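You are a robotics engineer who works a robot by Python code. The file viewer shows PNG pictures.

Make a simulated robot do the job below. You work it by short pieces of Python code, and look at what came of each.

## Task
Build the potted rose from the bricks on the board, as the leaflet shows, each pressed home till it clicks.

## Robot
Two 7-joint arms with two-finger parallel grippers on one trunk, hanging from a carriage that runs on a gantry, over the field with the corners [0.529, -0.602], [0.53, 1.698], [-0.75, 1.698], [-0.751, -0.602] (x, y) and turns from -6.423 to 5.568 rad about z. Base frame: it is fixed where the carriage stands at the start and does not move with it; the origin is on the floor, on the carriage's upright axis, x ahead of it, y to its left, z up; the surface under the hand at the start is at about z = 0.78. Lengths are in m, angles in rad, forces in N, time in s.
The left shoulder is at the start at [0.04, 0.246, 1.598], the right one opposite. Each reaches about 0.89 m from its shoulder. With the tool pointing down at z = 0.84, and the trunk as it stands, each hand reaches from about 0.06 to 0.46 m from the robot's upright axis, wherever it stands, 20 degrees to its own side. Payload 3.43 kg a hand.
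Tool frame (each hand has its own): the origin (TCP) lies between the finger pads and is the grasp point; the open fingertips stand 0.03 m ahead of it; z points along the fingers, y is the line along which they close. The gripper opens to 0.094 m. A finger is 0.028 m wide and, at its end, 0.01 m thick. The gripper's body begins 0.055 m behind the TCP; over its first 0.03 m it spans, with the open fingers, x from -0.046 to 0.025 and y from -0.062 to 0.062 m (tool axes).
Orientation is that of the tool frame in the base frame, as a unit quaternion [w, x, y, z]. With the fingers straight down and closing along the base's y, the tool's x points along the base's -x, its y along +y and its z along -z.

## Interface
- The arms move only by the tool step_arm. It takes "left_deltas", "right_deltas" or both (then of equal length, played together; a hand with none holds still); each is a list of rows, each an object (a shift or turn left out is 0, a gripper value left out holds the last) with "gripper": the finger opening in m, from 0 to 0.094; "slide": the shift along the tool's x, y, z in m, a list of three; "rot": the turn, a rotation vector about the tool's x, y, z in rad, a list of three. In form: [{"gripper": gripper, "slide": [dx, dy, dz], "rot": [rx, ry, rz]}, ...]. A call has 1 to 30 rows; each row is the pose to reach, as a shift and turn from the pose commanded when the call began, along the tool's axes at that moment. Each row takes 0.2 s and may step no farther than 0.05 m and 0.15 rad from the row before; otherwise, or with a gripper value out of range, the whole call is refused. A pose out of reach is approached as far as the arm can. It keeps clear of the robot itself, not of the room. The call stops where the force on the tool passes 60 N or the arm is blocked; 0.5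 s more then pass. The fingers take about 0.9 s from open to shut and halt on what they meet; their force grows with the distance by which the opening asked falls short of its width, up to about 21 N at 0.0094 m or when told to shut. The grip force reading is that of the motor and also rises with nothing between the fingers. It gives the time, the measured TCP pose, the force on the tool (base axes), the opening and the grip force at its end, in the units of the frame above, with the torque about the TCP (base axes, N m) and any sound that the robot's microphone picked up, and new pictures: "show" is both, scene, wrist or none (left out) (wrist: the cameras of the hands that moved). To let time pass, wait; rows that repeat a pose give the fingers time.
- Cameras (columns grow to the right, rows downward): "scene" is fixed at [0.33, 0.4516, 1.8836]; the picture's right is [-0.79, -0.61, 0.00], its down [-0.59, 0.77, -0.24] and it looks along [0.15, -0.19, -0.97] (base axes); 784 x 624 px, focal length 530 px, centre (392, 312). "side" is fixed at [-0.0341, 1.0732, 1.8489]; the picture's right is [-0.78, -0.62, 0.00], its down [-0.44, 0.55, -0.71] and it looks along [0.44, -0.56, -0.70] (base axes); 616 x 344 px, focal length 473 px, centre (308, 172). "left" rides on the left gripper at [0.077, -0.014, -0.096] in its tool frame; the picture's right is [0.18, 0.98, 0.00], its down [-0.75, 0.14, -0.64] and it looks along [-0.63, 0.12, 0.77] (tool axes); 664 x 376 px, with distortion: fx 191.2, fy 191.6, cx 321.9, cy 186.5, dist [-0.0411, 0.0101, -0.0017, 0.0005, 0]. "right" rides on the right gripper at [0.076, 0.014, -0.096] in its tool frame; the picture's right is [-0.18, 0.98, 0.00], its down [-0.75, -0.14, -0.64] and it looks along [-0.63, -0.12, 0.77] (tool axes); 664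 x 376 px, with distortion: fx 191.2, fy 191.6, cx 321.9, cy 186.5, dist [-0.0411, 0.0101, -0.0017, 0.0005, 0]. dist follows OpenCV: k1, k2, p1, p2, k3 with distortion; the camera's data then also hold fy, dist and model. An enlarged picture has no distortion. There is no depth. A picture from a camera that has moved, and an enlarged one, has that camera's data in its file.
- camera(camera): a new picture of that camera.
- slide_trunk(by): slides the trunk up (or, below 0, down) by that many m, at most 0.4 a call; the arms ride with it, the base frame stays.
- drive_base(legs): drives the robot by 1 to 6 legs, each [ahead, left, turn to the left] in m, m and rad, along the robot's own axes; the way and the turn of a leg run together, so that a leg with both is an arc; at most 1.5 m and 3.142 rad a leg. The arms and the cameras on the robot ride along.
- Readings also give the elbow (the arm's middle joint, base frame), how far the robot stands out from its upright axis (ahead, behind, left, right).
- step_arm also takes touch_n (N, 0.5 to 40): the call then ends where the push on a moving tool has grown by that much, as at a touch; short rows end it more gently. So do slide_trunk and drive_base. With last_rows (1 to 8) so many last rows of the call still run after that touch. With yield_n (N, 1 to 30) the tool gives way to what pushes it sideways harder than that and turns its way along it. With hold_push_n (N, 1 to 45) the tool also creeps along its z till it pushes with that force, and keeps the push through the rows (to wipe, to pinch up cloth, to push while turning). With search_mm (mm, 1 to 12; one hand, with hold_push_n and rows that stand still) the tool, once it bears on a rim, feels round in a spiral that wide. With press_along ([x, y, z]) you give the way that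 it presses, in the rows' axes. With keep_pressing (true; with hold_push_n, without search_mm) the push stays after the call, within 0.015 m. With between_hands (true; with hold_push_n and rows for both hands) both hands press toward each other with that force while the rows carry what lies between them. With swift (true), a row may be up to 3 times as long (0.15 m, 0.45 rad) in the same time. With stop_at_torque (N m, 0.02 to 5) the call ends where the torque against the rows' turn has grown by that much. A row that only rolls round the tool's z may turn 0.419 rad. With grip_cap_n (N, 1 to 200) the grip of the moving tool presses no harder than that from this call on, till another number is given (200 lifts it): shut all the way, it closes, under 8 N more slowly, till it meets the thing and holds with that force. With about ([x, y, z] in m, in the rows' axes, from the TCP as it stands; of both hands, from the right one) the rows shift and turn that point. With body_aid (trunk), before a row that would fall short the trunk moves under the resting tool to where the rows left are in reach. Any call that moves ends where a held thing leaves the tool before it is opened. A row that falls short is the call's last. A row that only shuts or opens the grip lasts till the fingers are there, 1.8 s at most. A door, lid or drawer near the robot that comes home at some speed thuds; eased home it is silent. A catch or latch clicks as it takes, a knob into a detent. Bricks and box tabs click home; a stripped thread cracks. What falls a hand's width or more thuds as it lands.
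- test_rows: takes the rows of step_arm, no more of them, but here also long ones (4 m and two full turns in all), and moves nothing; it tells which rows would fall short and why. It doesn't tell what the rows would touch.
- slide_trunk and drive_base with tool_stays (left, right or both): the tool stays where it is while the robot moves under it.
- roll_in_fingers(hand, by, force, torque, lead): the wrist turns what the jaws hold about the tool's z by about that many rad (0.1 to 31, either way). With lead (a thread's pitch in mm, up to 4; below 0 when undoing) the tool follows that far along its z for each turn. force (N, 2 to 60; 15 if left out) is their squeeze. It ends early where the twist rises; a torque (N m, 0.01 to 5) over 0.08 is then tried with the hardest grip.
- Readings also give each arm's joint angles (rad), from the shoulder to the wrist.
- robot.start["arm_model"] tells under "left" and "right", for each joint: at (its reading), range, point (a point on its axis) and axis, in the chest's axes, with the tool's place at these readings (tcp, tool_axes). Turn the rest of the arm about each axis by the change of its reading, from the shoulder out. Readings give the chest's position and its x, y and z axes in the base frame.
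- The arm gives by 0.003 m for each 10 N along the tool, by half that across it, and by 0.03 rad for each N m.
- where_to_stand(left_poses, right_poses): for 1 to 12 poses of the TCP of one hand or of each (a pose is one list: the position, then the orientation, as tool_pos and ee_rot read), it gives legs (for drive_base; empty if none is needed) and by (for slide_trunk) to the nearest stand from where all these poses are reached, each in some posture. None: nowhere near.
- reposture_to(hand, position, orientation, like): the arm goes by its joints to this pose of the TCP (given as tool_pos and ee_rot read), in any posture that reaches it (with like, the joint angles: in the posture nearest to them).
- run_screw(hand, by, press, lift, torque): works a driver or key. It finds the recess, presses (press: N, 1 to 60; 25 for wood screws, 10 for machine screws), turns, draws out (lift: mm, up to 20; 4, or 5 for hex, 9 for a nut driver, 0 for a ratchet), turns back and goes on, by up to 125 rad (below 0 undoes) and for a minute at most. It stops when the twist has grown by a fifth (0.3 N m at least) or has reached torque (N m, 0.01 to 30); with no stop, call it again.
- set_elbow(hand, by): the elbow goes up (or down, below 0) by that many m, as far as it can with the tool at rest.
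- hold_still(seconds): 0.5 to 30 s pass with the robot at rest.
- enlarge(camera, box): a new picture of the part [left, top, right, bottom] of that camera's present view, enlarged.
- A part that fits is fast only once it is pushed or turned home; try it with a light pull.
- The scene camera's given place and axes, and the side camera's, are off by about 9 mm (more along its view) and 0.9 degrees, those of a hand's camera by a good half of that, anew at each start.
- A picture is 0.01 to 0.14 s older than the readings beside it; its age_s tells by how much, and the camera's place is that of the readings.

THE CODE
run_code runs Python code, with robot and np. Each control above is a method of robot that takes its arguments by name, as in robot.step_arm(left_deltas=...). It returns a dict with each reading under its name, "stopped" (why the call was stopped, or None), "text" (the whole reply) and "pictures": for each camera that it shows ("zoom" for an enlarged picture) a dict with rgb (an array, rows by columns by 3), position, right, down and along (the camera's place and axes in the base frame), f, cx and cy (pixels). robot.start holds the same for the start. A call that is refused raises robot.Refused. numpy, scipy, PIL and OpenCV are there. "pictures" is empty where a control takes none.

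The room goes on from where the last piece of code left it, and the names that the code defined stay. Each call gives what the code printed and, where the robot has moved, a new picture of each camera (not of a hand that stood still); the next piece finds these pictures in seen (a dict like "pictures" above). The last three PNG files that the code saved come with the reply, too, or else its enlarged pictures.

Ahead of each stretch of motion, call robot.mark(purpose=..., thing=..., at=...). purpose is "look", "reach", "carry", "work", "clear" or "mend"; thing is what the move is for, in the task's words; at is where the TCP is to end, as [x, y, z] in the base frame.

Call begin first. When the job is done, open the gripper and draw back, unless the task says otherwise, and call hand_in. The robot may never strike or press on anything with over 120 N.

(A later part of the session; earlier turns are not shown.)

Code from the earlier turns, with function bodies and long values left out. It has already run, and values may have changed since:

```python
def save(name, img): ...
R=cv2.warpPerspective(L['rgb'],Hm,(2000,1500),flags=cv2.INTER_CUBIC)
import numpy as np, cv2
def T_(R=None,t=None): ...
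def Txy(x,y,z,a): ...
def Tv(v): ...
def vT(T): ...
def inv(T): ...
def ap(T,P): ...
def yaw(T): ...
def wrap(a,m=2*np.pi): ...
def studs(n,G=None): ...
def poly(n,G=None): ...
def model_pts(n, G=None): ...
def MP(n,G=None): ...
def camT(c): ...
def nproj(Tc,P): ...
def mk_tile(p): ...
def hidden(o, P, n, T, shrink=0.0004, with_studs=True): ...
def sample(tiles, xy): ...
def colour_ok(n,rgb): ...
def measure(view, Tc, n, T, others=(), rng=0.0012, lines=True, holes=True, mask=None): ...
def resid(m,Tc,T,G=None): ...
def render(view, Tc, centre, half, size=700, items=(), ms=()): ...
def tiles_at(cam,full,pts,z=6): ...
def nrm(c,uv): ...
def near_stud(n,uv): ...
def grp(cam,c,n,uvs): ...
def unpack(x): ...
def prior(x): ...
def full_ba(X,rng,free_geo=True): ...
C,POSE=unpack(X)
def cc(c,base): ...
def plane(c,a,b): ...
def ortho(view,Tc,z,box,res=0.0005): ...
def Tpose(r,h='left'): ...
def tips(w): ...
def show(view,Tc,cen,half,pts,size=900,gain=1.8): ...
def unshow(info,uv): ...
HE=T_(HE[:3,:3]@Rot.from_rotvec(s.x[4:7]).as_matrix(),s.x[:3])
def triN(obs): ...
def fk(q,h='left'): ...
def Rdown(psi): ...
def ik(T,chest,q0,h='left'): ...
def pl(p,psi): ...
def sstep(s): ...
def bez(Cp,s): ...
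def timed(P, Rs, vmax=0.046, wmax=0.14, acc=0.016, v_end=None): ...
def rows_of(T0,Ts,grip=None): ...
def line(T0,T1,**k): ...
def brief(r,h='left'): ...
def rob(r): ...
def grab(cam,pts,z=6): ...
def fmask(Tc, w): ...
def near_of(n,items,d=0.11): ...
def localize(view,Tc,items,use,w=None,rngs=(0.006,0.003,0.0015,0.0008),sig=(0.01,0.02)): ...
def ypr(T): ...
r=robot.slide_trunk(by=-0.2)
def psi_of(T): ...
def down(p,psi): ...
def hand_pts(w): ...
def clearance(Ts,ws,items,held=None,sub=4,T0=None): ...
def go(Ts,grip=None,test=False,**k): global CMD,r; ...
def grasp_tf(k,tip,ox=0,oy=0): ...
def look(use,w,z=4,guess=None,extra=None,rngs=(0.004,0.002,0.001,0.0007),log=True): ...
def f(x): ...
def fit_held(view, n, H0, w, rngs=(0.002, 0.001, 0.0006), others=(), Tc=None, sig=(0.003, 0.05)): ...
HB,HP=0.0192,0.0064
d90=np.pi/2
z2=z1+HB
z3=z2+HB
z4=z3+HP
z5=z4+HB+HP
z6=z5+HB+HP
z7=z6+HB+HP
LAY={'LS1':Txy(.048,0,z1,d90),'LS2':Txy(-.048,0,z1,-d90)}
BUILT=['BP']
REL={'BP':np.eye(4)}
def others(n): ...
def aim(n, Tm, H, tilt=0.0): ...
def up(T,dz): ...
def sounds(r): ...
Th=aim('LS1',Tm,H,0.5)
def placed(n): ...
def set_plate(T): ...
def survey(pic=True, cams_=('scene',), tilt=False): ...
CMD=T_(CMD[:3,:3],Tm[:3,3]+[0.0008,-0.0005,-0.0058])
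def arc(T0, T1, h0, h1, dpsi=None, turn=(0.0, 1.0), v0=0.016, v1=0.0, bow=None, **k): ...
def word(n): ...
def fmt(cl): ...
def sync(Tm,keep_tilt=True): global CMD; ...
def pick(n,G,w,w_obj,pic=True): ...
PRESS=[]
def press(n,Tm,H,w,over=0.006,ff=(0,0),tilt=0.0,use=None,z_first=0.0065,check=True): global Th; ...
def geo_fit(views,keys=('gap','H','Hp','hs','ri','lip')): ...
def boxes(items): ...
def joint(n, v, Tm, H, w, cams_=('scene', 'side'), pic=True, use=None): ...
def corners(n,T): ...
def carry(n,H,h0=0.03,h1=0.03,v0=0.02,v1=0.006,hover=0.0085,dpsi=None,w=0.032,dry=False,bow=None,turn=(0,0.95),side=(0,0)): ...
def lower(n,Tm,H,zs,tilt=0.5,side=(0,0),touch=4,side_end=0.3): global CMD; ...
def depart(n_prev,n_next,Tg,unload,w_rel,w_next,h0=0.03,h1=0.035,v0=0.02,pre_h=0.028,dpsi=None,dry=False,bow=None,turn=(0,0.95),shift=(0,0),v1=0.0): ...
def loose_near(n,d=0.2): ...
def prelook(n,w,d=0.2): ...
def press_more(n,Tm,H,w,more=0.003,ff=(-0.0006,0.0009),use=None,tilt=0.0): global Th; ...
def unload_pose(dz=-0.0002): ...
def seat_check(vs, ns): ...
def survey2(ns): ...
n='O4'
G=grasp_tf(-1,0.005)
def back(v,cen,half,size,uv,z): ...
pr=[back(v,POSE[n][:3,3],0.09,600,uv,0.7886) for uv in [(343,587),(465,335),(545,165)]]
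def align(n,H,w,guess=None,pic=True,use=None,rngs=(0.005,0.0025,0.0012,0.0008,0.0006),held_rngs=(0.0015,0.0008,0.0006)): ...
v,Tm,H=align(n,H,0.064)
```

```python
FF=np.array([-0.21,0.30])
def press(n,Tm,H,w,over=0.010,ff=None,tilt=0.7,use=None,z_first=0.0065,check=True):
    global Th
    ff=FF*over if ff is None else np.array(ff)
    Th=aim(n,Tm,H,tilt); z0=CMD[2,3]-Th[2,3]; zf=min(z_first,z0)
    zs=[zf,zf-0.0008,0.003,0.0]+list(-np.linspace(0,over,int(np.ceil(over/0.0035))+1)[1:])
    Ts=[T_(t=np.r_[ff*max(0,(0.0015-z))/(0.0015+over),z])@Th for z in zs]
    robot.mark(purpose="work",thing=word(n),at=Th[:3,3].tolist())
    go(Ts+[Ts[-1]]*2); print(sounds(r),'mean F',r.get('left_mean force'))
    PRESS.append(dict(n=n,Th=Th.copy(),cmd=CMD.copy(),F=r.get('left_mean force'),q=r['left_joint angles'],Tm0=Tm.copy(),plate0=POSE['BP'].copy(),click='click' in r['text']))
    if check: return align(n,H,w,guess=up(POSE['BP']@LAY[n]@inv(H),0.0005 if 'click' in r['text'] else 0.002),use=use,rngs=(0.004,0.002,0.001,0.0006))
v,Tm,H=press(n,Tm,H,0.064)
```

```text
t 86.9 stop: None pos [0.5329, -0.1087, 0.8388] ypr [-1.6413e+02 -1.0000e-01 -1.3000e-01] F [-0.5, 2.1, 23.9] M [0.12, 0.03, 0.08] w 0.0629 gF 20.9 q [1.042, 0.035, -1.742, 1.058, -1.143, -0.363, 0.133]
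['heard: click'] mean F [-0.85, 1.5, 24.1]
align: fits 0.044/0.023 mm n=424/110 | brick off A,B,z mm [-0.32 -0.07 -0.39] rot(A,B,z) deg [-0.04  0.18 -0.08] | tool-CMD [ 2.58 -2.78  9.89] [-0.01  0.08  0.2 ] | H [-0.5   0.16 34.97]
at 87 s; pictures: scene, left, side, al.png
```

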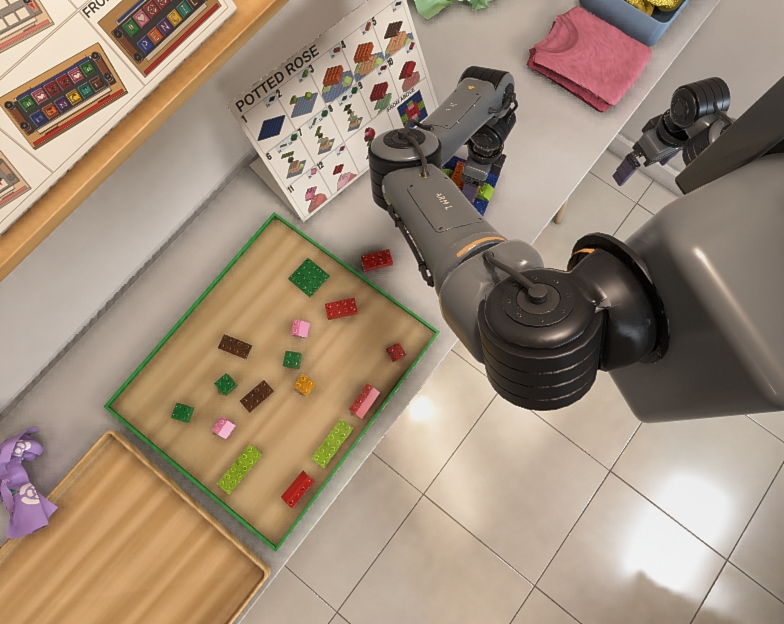

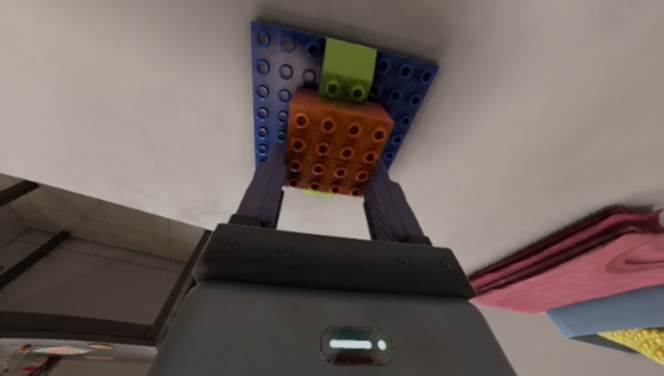

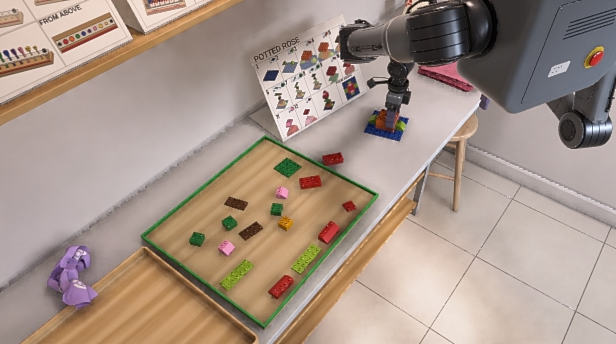

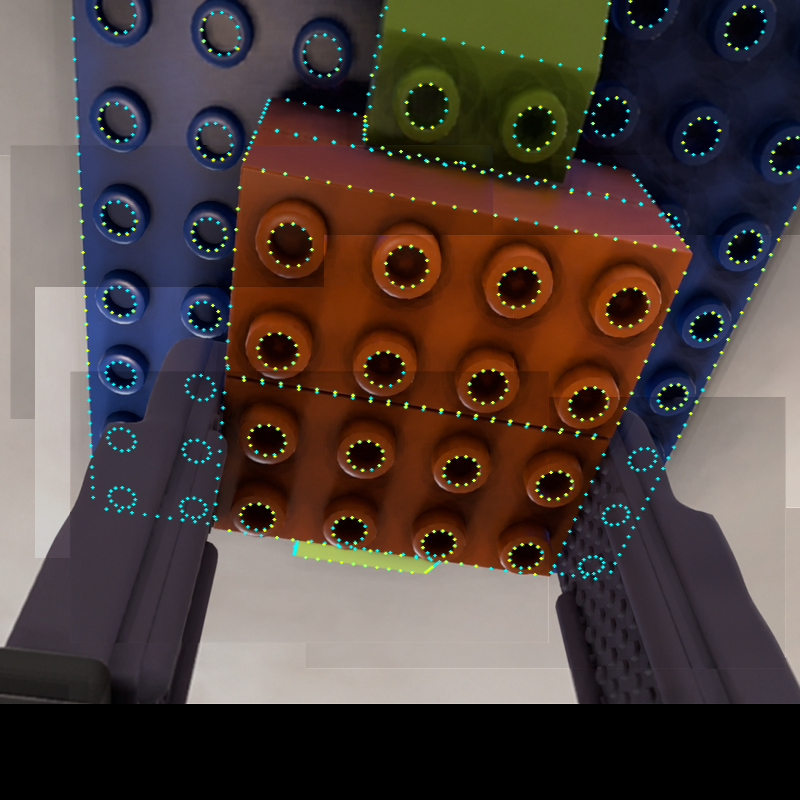

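```python
placed('O4')
LAY['BR1']=Txy(0,-0.016,z3,np.pi); LAY['BR2']=Txy(0,0.016,z3,0)
n='BR1'; G=grasp_tf(1,0.0017); Tg=POSE[n]@G; Tp=POSE['BP']@LAY[n]@G; print(ypr(Tg),ypr(Tp),fmt(clearance([Tp],[0.064],others(n),T0=up(Tp,0.03))))
depart('O4',n,Tg,unload_pose(),0.076,0.076,pre_h=0.022,h1=0.045,v0=0.023)
survey2(['O4'])
v,Tm=prelook(n,0.076)
```

```text
[-73.30925833   0.           0.        ] [-74.15478068   0.           0.        ] O3:1.7@1 O4:1.7@1 LS1:16.5@1 LS2:16.5@1
18 rows; top z 0.883 turn 91 O4:4.6@2 O3:4.8@2 O2:8.9@1 O1:9.4@1 | at grasp BR2:40.8@1 G2:48.8@1 G1:51.4@1 rim1:62.1@1
t 87.8 stop: None pos [0.5329, -0.1086, 0.8389] ypr [-1.6413e+02 -1.0000e-01 -1.3000e-01] F [0.7, 0.1, 0.2] M [-0.01, 0.01, 0.0] w 0.0764 gF 0.0 q [1.044, 0.035, -1.742, 1.056, -1.143, -0.363, 0.131]
[]
t 91.9 stop: None pos [0.702, 0.4877, 0.8415] ypr [-7.333e+01  1.600e-01  2.000e-02] F [0.2, -1.0, -0.1] M [0.03, 0.03, -0.06] w 0.0764 gF 0.1 q [0.792, 1.25, -1.553, 1.208, -0.81, 0.024, 0.693]
[] elbow [0.4987, 0.5326, 1.3009]
survey: fit 0.071 n=859; plate moved mm [ 0.6  -0.58] deg -0.02 now [ 0.5478 -0.1006] 15.83
  seat O4 [('scene', 130), ('side', 121)] [-0.26 -0.13 -0.11] [-0.18  0.62 -0.03]
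look: med 0.059 mm, 6 bricks tool [0.702  0.4911 0.8438] [-73.38   0.08  -0.16] minus CMD mm [-0.87 -0.76  1.48] yaw -0.07 minus read [-0.   3.4  2.3]
at 92 s; pictures: scene, left, side, sv.png, t.png
```

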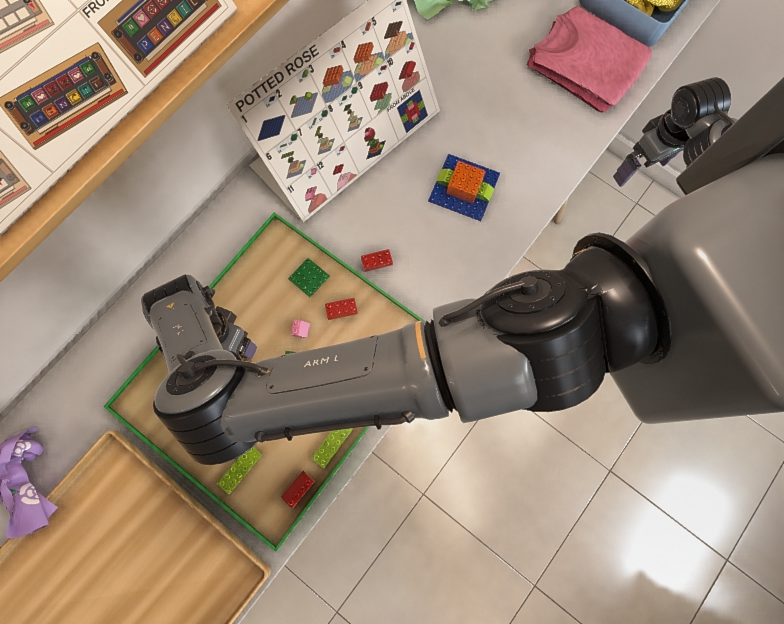

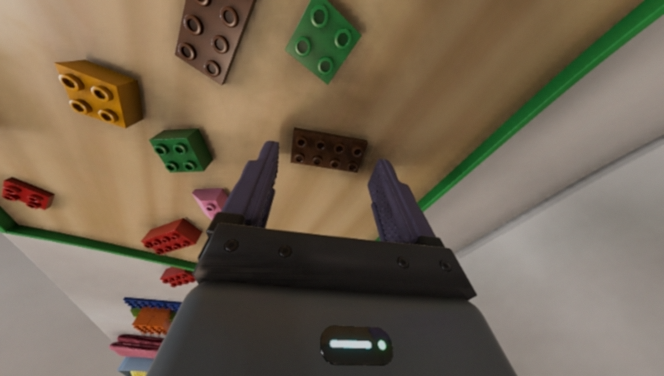

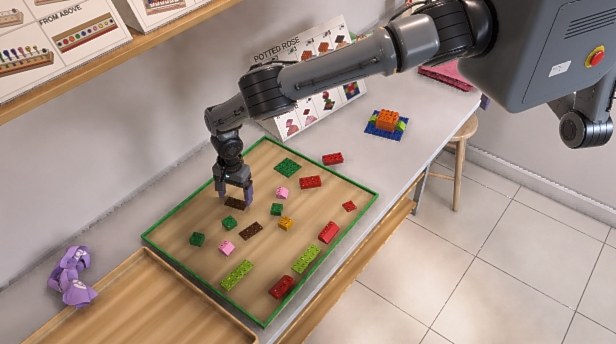

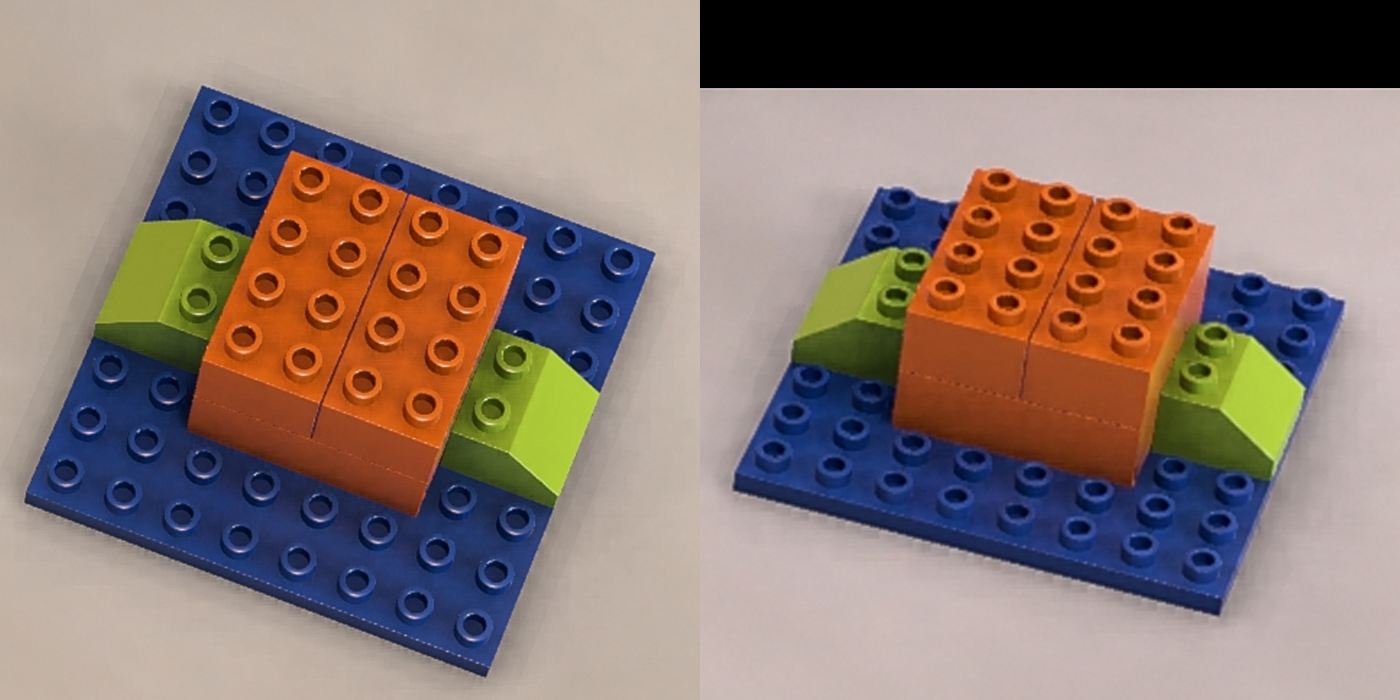

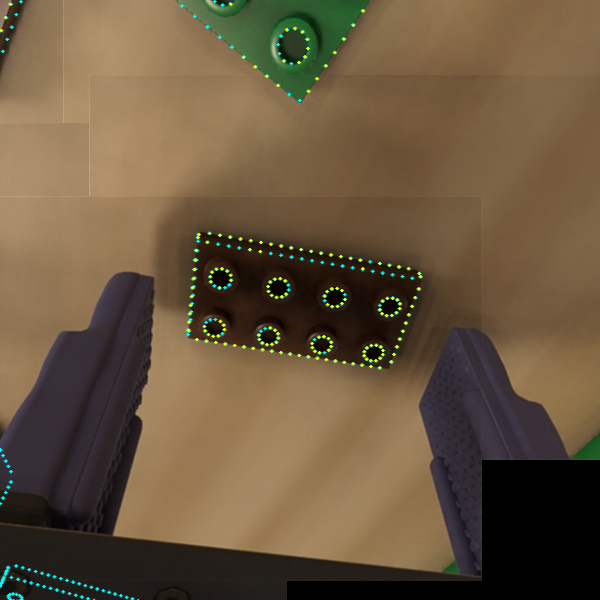

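```python
def pretest(n,G,**k):
    Tg=POSE[n]@G; hv=up(POSE['BP']@LAY[n]@G,0.009)
    Ts=arc(Tg,hv,k.get('h0',0.03),k.get('h1',0.03),v0=k.get('v0',0.02),v1=k.get('v1',0.006),dpsi=k.get('dpsi'),bow=k.get('bow'),turn=k.get('turn',(0,0.95)),v_end=0.012)
    t=robot.test_rows(left_deltas=rows_of(CMD,([Tg]+Ts+[up(hv,-0.018)])[-30:]))['text']
    if 'every row is in reach' not in t: raise RuntimeError(t)
def fetch(n,G,w_open,w,Tm,pic=False,**k):
    sync(Tm); pretest(n,G,**k)
    H=pick(n,G,w_open,w,pic=pic)
    carry(n,H,w=w,**k)
    return align(n,H,w)
v,Tm,H=fetch(n,G,0.076,0.064,Tm,pic=True,v0=0.025,h0=0.04,h1=0.03,v1=0.008)
```

```text
down BR2:40.8@4 G2:48.8@4 G1:51.3@3 rim1:62.1@4
t 94.4 stop: None pos [0.7045, 0.4881, 0.8182] ypr [-73.17   0.     0.  ] F [-0.4, 0.1, 2.3] M [-0.01, -0.1, 0.0] w 0.0633 gF 21.5 q [0.759, 1.187, -1.559, 1.115, -0.771, 0.049, 0.675]
[] [-0.15, -0.01, 3.44]
held fit 0.019 n=148 shift [-0.09  0.13  0.31] deg [-0.08 -0.2  -0.06]
18 rows; top z 0.890 turn -1 O4:4.0@18 O3:4.1@18 O2:23.2@18 LS2:23.4@18
t 98.5 stop: None pos [0.5543, -0.1205, 0.863] ypr [-7.406e+01  7.000e-02  9.000e-02] F [0.4, -0.9, -0.3] M [0.03, 0.01, 0.0] w 0.0633 gF 20.8 q [1.035, 0.033, -1.6, 1.005, -1.225, -0.422, 1.62]
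[]
align: fits 0.054/0.037 mm n=436/154 | brick off A,B,z mm [1.83 0.44 7.43] rot(A,B,z) deg [0.01 0.05 0.06] | tool-CMD [ 1.73  0.83 -1.1 ] [ 0.06  0.12 -0.04] | H [-0.04  0.09 31.97]
at 99 s; pictures: scene, left, side, held.png, al.png
```

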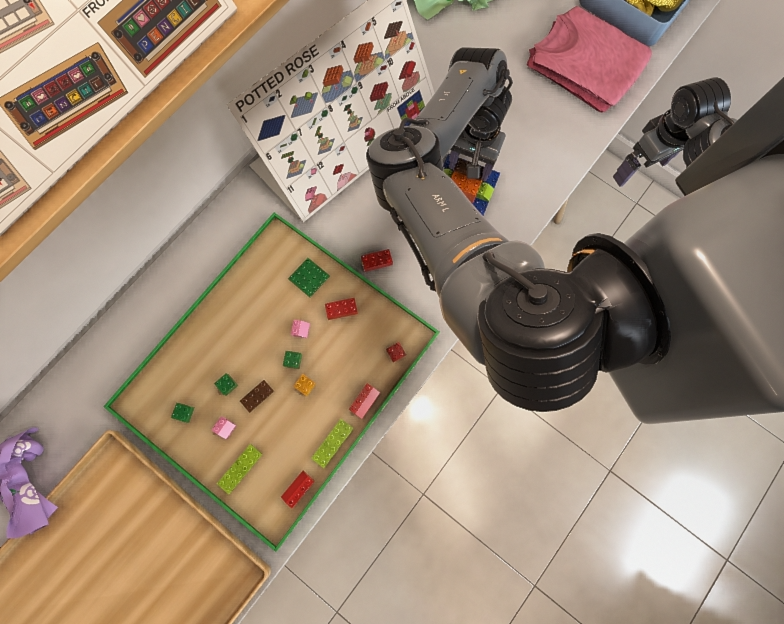

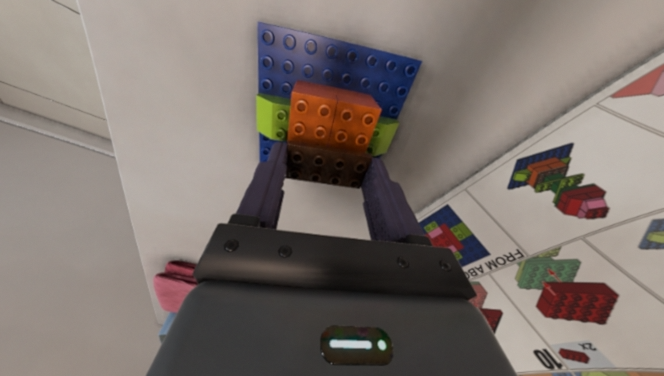

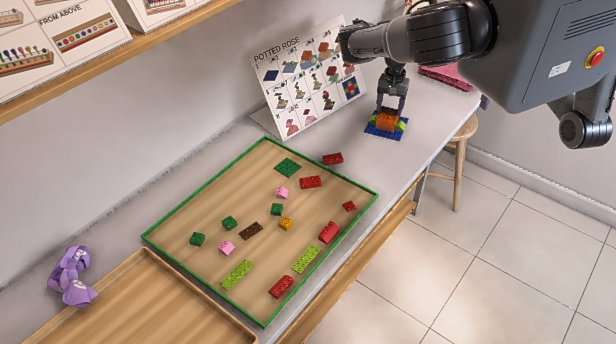

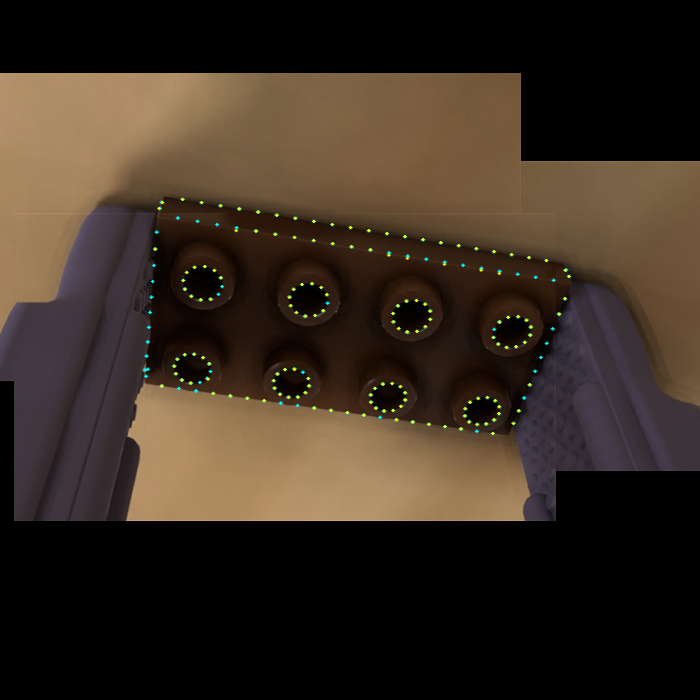

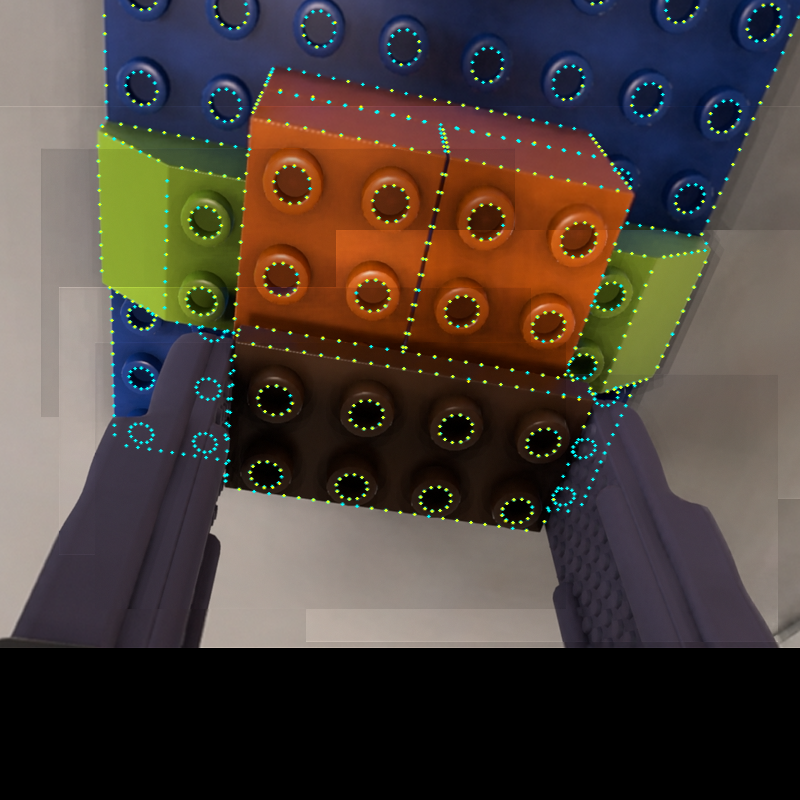

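```python
_hp=hand_pts
def hand_pts(w): 
    P=_hp(w); P[P[:,2]>0,2]+=0.0018; return P
v,Tm,H=press(n,Tm,H,0.064)
```

```text
t 100.4 stop: None pos [0.553, -0.1205, 0.854] ypr [-7.406e+01 -1.600e-01 -2.000e-02] F [-1.6, 4.6, 24.0] M [0.07, 0.11, 0.04] w 0.0633 gF 21.3 q [1.021, 0.021, -1.606, 0.981, -1.206, -0.424, 1.604]
['heard: click'] mean F [-1.59, 3.39, 23.61]
align: fits 0.051/0.022 mm n=442/151 | brick off A,B,z mm [-0.01 -0.2  -0.16] rot(A,B,z) deg [-0.14  0.1  -0.13] | tool-CMD [ 3.86 -2.24  8.58] [-0.04 -0.03 -0.09] | H [-0.08  0.09 31.81]
at 100 s; pictures: scene, left, side, al.png
```

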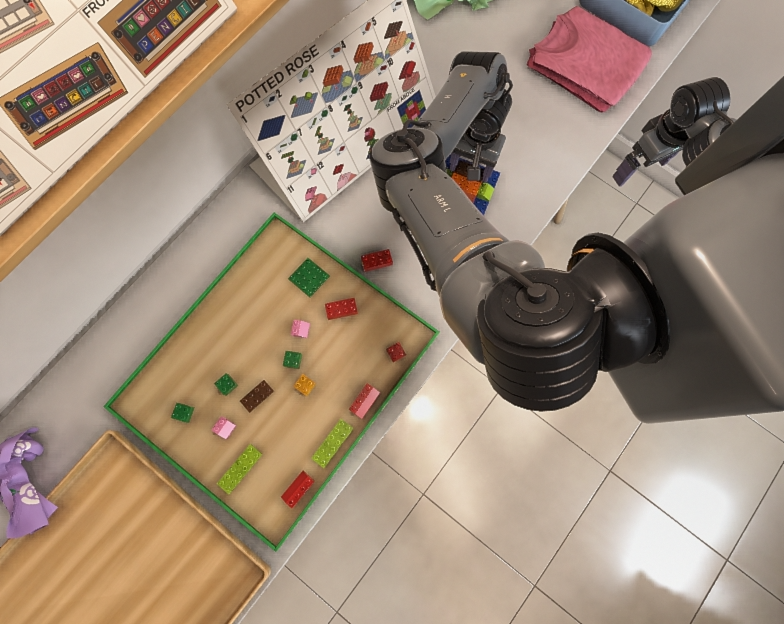

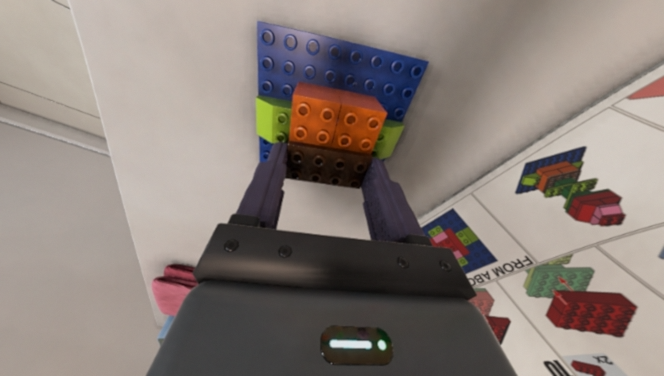

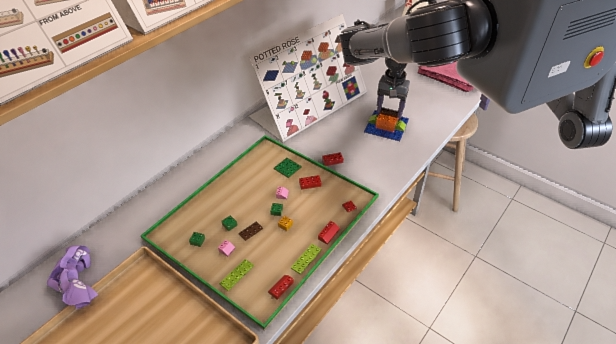

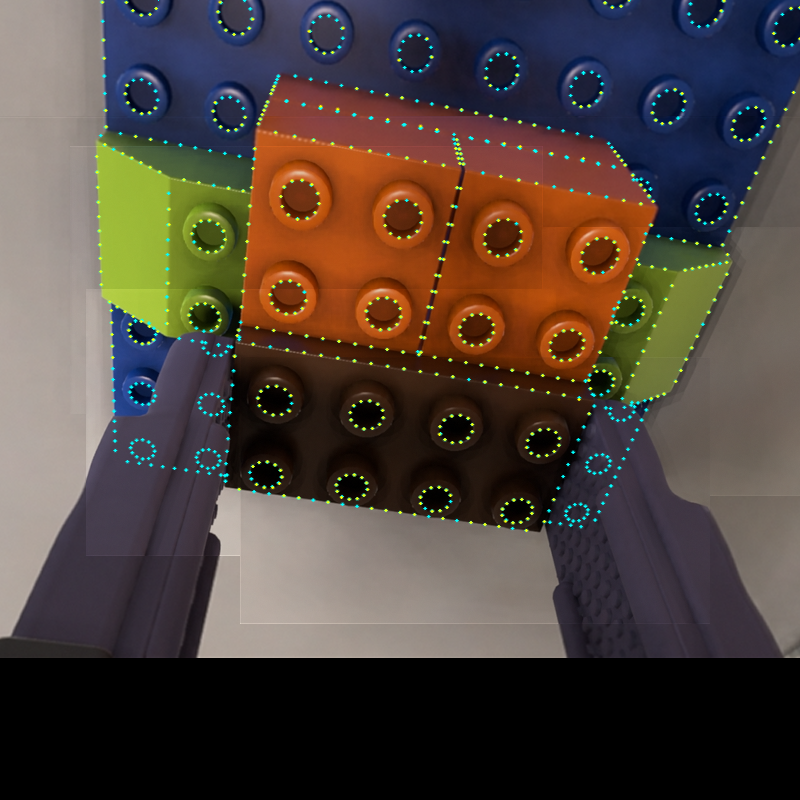

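```python
FF=np.array([-0.25,0.38])
placed('BR1')
n='BR2'; G=grasp_tf(-1,0.003); Tg=POSE[n]@G; Tp=POSE['BP']@LAY[n]@G; print(ypr(Tg),ypr(Tp),fmt(clearance([Tp],[0.064],others(n),T0=up(Tp,0.03))))
depart('BR1',n,Tg,unload_pose(),0.076,0.076,pre_h=0.024,h1=0.05,v0=0.016)
survey2(['BR1'])
v,Tm=prelook(n,0.076)
```

```text
[-9.09856342  0.          0.        ] [-74.17450884   0.           0.        ] O3:1.2@1 O4:1.2@1 BR1:2.1@1 LS1:16.0@1
18 rows; top z 0.893 turn 65 BR1:4.1@1 O3:5.4@1 O4:8.7@1 BR2:17.1@18 | at grasp P2:13.2@1 G1:23.1@1 Y:26.4@1 G2:28.6@1
t 101.3 stop: None pos [0.5529, -0.1205, 0.8541] ypr [-7.406e+01 -1.600e-01 -2.000e-02] F [-0.3, -0.3, -1.1] M [-0.02, 0.0, -0.01] w 0.0763 gF 0.0 q [1.023, 0.021, -1.604, 0.981, -1.206, -0.424, 1.602]
[]
t 105.5 stop: None pos [0.6008, 0.5336, 0.8406] ypr [-9.18  0.33 -0.14] F [-0.5, -0.3, -0.6] M [-0.01, 0.0, -0.02] w 0.0763 gF 0.2 q [0.592, 1.482, -1.583, 1.506, -0.583, -0.017, 1.861]
[] elbow [0.4485, 0.5798, 1.3475]
survey: fit 0.075 n=835; plate moved mm [-0.27 -0.46] deg 0.19 now [ 0.5475 -0.1011] 16.01
  seat BR1 [('scene', 142), ('side', 110)] [-0.01 -0.11  0.04] [-0.21  0.27 -0.2 ]
look: med 0.043 mm, 7 bricks tool [0.5995 0.5388 0.8437] [-9.22  0.3  -0.2 ] minus CMD mm [-0.23 -0.52 -1.94] yaw -0.12 minus read [-1.3  5.2  3.1]
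at 106 s; pictures: scene, left, side, sv.png, t.png
```

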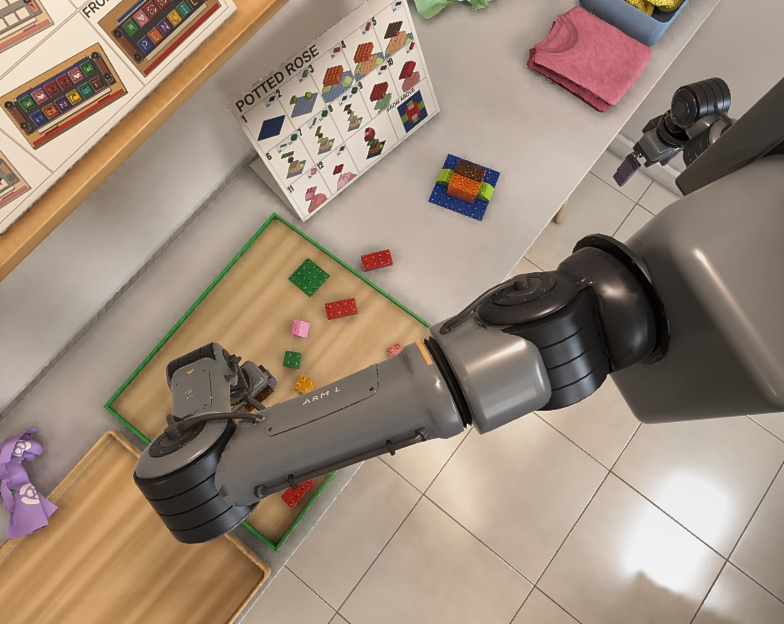

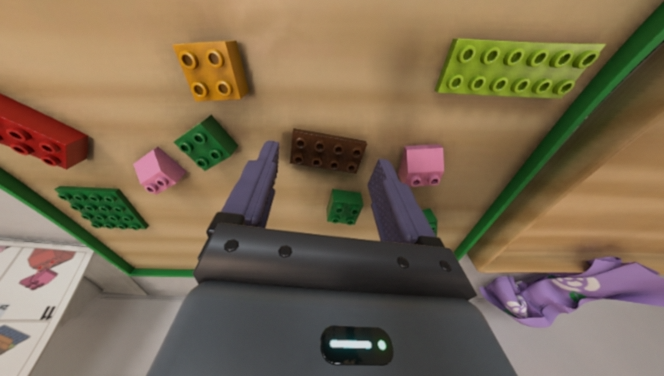

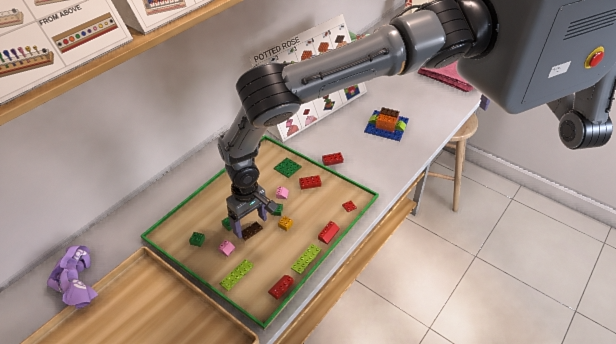

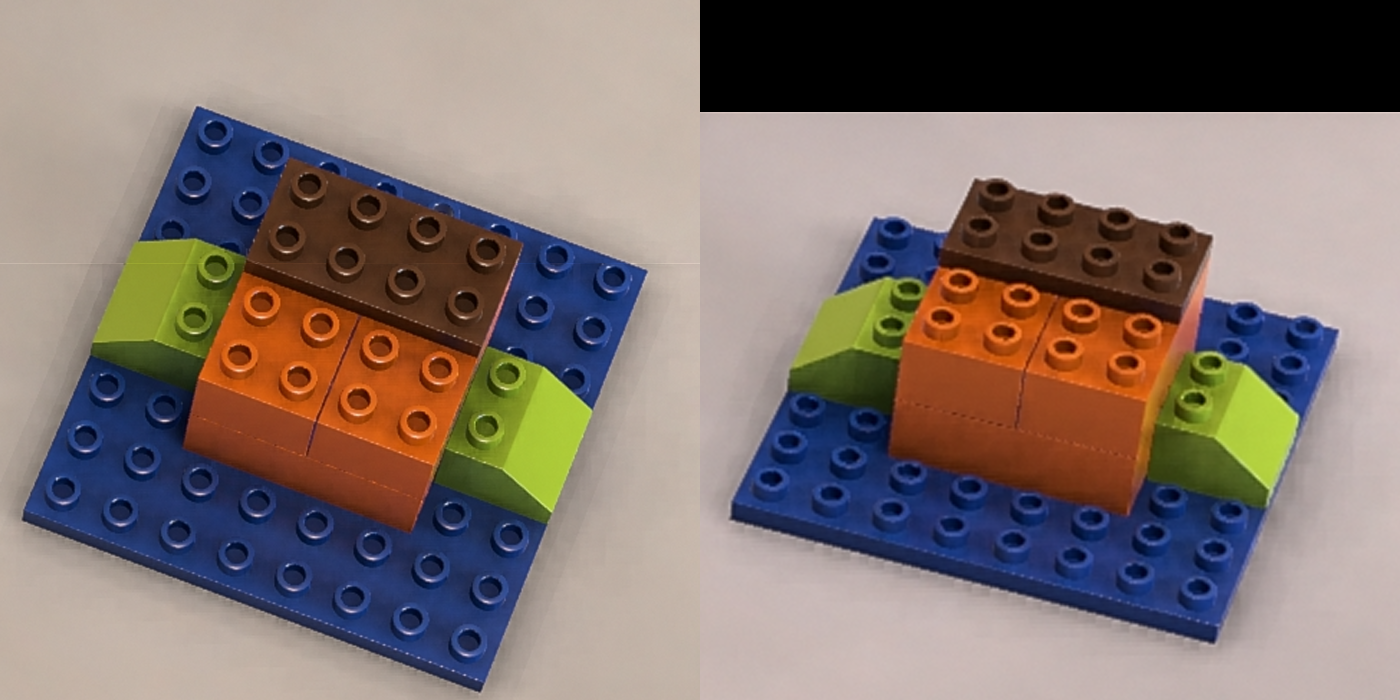

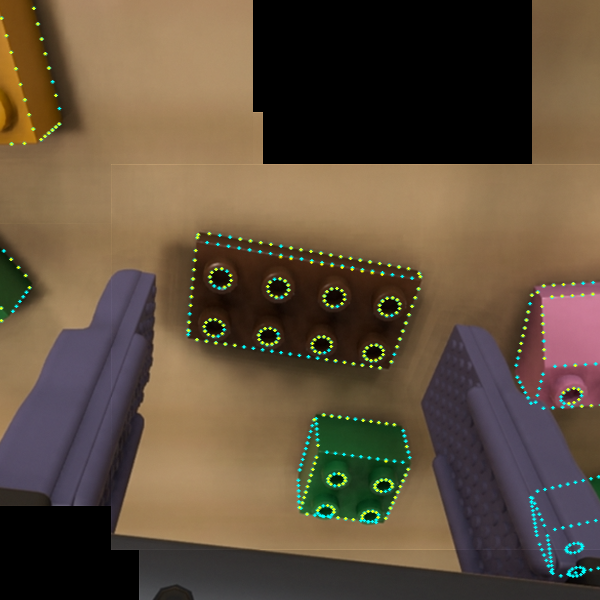

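```python
v,Tm,H=fetch(n,G,0.076,0.064,Tm,pic=False,v0=0.028,h0=0.04,h1=0.03,v1=0.008,side=(0,0.0015),hover=0.010)
```

```text
down P2:13.2@4 G1:23.1@4 Y:26.4@4 G2:28.6@4
t 107.8 stop: None pos [0.6005, 0.5356, 0.8187] ypr [-8.83  0.33 -0.14] F [-0.5, -0.7, 0.0] M [-0.03, 0.04, 0.0] w 0.0632 gF 21.0 q [0.565, 1.426, -1.592, 1.438, -0.548, -0.007, 1.861]
[] [-0.02, 0.05, -0.22]
held fit 0.038 n=162 shift [-0.48  0.14  0.17] deg [-0.15 -0.26  0.17]
18 rows; top z 0.893 turn -65 BR1:3.9@18 O4:5.5@18 O3:5.6@18 P2:19.6@1
t 111.8 stop: None pos [0.546, -0.0863, 0.8665] ypr [-73.74  -0.23  -0.11] F [0.7, -0.5, -0.1] M [-0.01, 0.02, -0.01] w 0.0632 gF 20.6 q [1.058, 0.143, -1.665, 1.201, -1.216, -0.408, 1.726]
[]
align: fits 0.052/0.042 mm n=449/152 | brick off A,B,z mm [ 3.14  1.43 10.58] rot(A,B,z) deg [-0.85  0.13  0.04] | tool-CMD [3.14 0.93 0.53] [ 0.07 -0.13 -0.14] | H [-0.5   0.09 33.12]
at 112 s; pictures: scene, left, side, al.png
```

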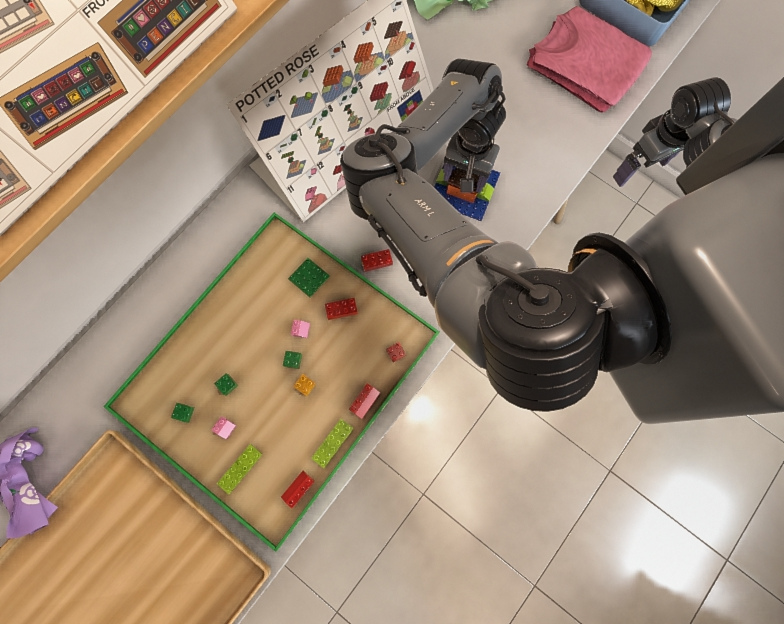

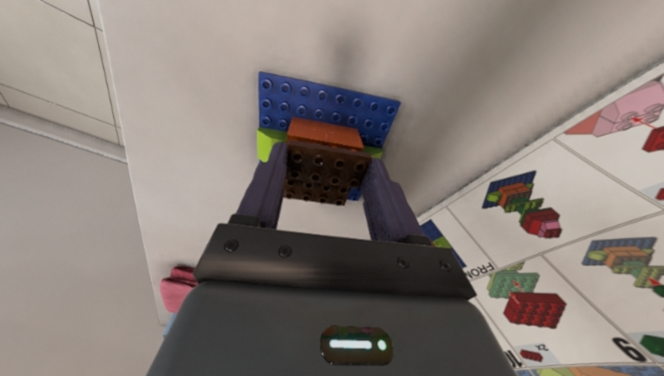

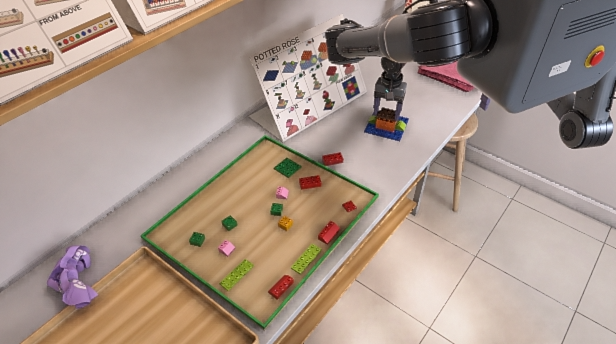

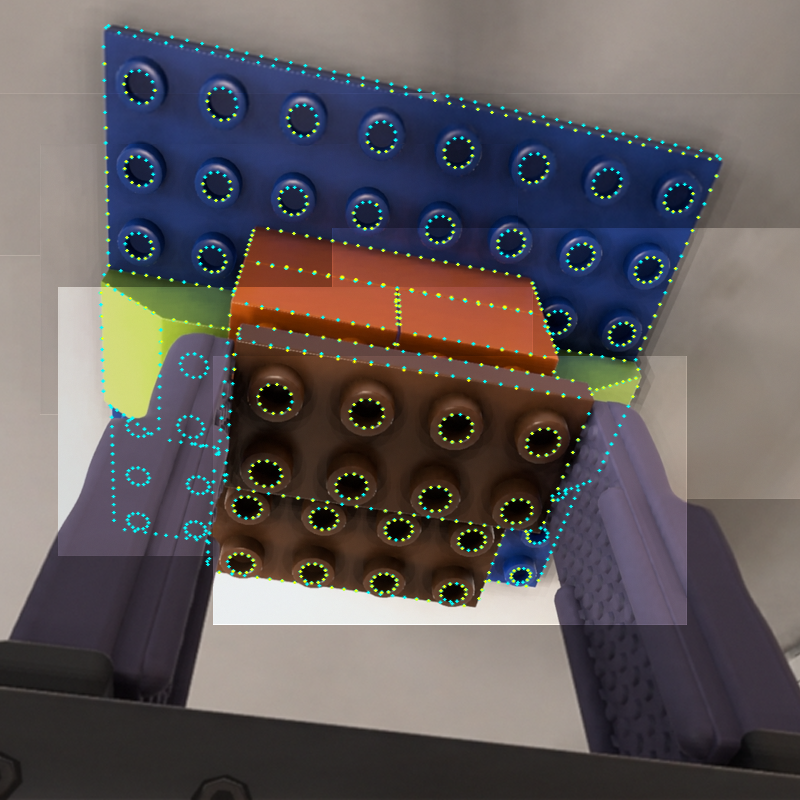

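```python
def press(n,Tm,H,w,over=0.010,ff=None,tilt=0.7,use=None,z_first=0.0065,check=True,side=(0,0)):
    global Th
    ff=FF*over if ff is None else np.array(ff); sd=(POSE['BP'][:3,:3]@np.r_[side,0])[:2]
    Th=aim(n,Tm,H,tilt); z0=CMD[2,3]-Th[2,3]; zf=min(z_first,z0)
    zs=[zf]+([zf-0.001,0.0055] if zf>0.007 else [zf-0.0008])+[0.003,0.0]+list(-np.linspace(0,over,int(np.ceil(over/0.0035))+1)[1:])
    Ts=[T_(t=np.r_[ff*max(0,(0.0015-z))/(0.0015+over)+sd*(z>0.006),z])@Th for z in zs]
    robot.mark(purpose="work",thing=word(n),at=Th[:3,3].tolist())
    go(Ts+[Ts[-1]]*2); print(sounds(r),'mean F',r.get('left_mean force'))
    PRESS.append(dict(n=n,Th=Th.copy(),cmd=CMD.copy(),F=r.get('left_mean force'),q=r['left_joint angles'],Tm0=Tm.copy(),plate0=POSE['BP'].copy(),click='click' in r['text']))
    if check: return align(n,H,w,guess=up(POSE['BP']@LAY[n]@inv(H),0.0005 if 'click' in r['text'] else 0.002),use=use,rngs=(0.004,0.002,0.001,0.0006))
v,Tm,H=press(n,Tm,H,0.064,z_first=0.0085,side=(0,0.0005),tilt=0.6)
```

```text
t 113.9 stop: None pos [0.5441, -0.0911, 0.8557] ypr [-73.9    0.23   0.11] F [-0.3, 1.9, 25.2] M [-0.03, 0.01, 0.04] w 0.0632 gF 20.9 q [1.04, 0.117, -1.676, 1.159, -1.199, -0.414, 1.71]
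['heard: click'] mean F [-0.55, 2.04, 24.44]
align: fits 0.041/0.034 mm n=428/152 | brick off A,B,z mm [ 0.05 -0.3  -0.22] rot(A,B,z) deg [-0.23  0.06 -0.15] | tool-CMD [ 5.63 -3.14 10.23] [-0.06 -0.2   0.04] | H [-0.51  0.12 33.05]
at 114 s; pictures: scene, left, side, al.png
```

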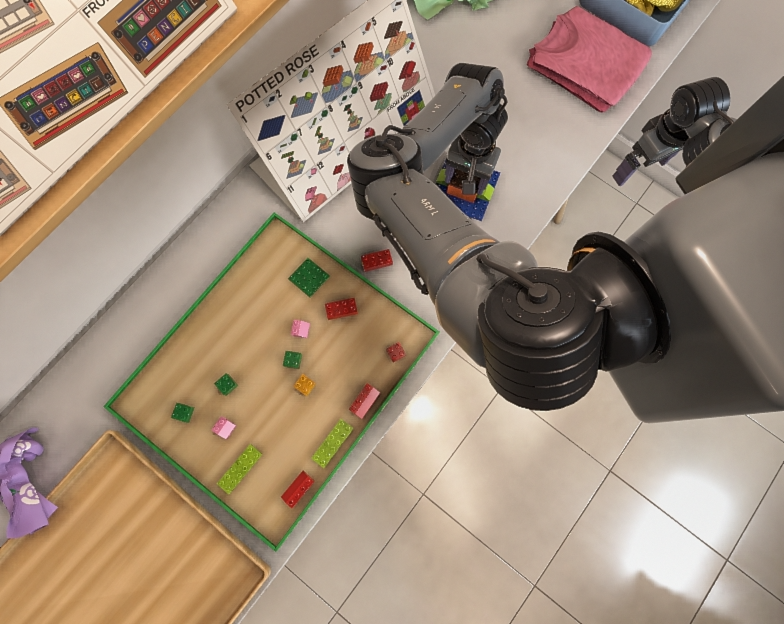

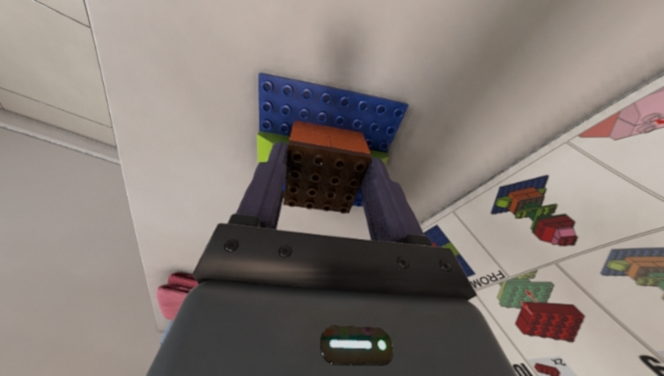

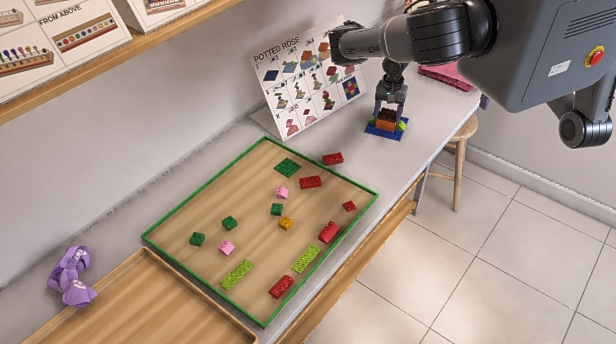

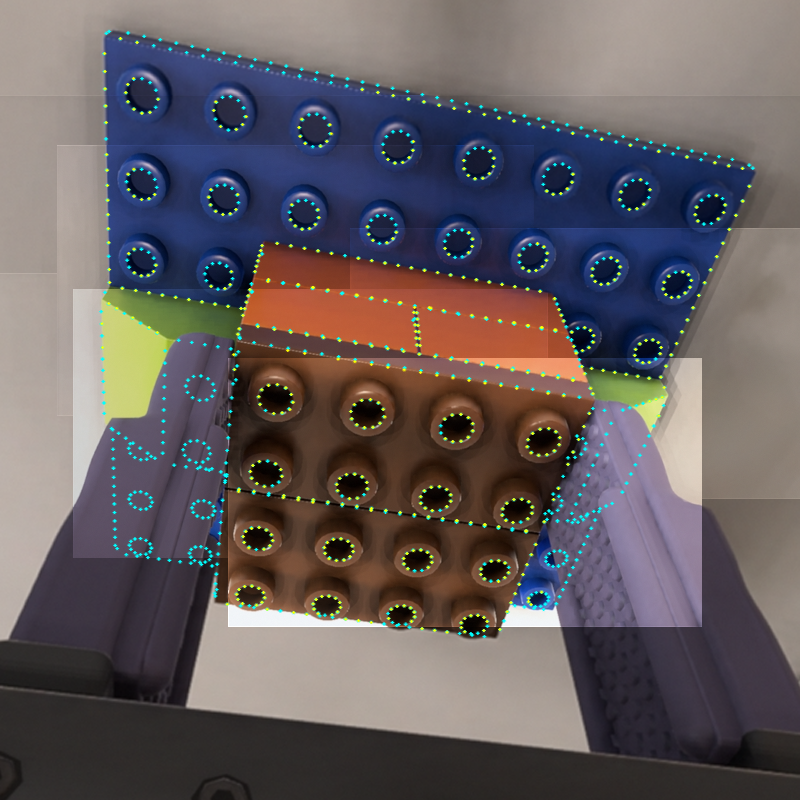

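```python
placed('BR2')
zG1=z4; zL1=z4+HB; zG2=z5; zL2=z5+HB; zG3=z6; zG44=z6+HB; zR=z7; zRS=zR+HB; zP=zRS+HB; zRP=zP+HB
PLAN=[(m,REL[m]) for m in BUILT]+[('G1',Txy(0,0,zG1,0)),('L1',Txy(0,0,zL1,0)),('G2',Txy(0,0,zG2,0)),('L2',Txy(0,0,zL2,d90)),('G3',Txy(0,0,zG3,0)),('G44',Txy(0,0,zG44,0)),
 ('R1',Txy(0,.016,zR,0)),('R2',Txy(0,-.016,zR,0)),('RS1',Txy(.016,0,zRS,d90)),('RS2',Txy(-.016,0,zRS,-d90)),('P1',Txy(0,-.016,zP,0)),('P2',Txy(0,.016,zP,np.pi)),('RP',Txy(0,0,zRP,0))]
P3=np.array([[-.064,-.064,HP],[.064,-.064,HP],[.064,.064,HP],[.016,-.016,zRP+HP],[.032,-.032,z3],[-.032,-.032,zR]])
U=np.array([(919,1365),(1088,1431),(1211,1333),(1074,1083),(1079,1336),(993,1177)],float)
Aff=np.linalg.lstsq(np.c_[P3,np.ones(len(P3))],U,rcond=None)[0]; print((np.c_[P3,np.ones(len(P3))]@Aff-U).round(1))
vd=np.cross(Aff[:3,0],Aff[:3,1]); vd*=np.sign(vd[2])/np.linalg.norm(vd)
crop=cv2.resize(np.clip(R[1030:1460,880:1250],0,255).astype(np.uint8),None,fx=2.5,fy=2.5,interpolation=cv2.INTER_CUBIC); ov=crop.copy()
for m,T in PLAN:
    W=ap(T,MP(m)[0]); k=np.ones(len(W),bool)
    for m2,T2 in PLAN: k&=~hidden(vd*20,W,m2,T2,with_studs=False)
    for u in (np.c_[W[k],np.ones(k.sum())]@Aff-[880,1030])*2.5: cv2.circle(ov,(int(u[0]),int(u[1])),1,(0,255,255),-1)
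save('t.png',np.hstack([crop,ov]))
save('t2.png',cv2.resize(np.clip(R[560:1020,30:1170],0,255).astype(np.uint8),None,fx=1.7,fy=1.7,interpolation=cv2.INTER_CUBIC))
```

```text
[[-0.1  2.7]
 [ 0.8  0.9]
 [ 0.3  0.6]
 [-0.2  3.5]
 [-1.5 -3.6]
 [ 0.8 -4.2]]
at 114 s; pictures: t.png, t2.png
```

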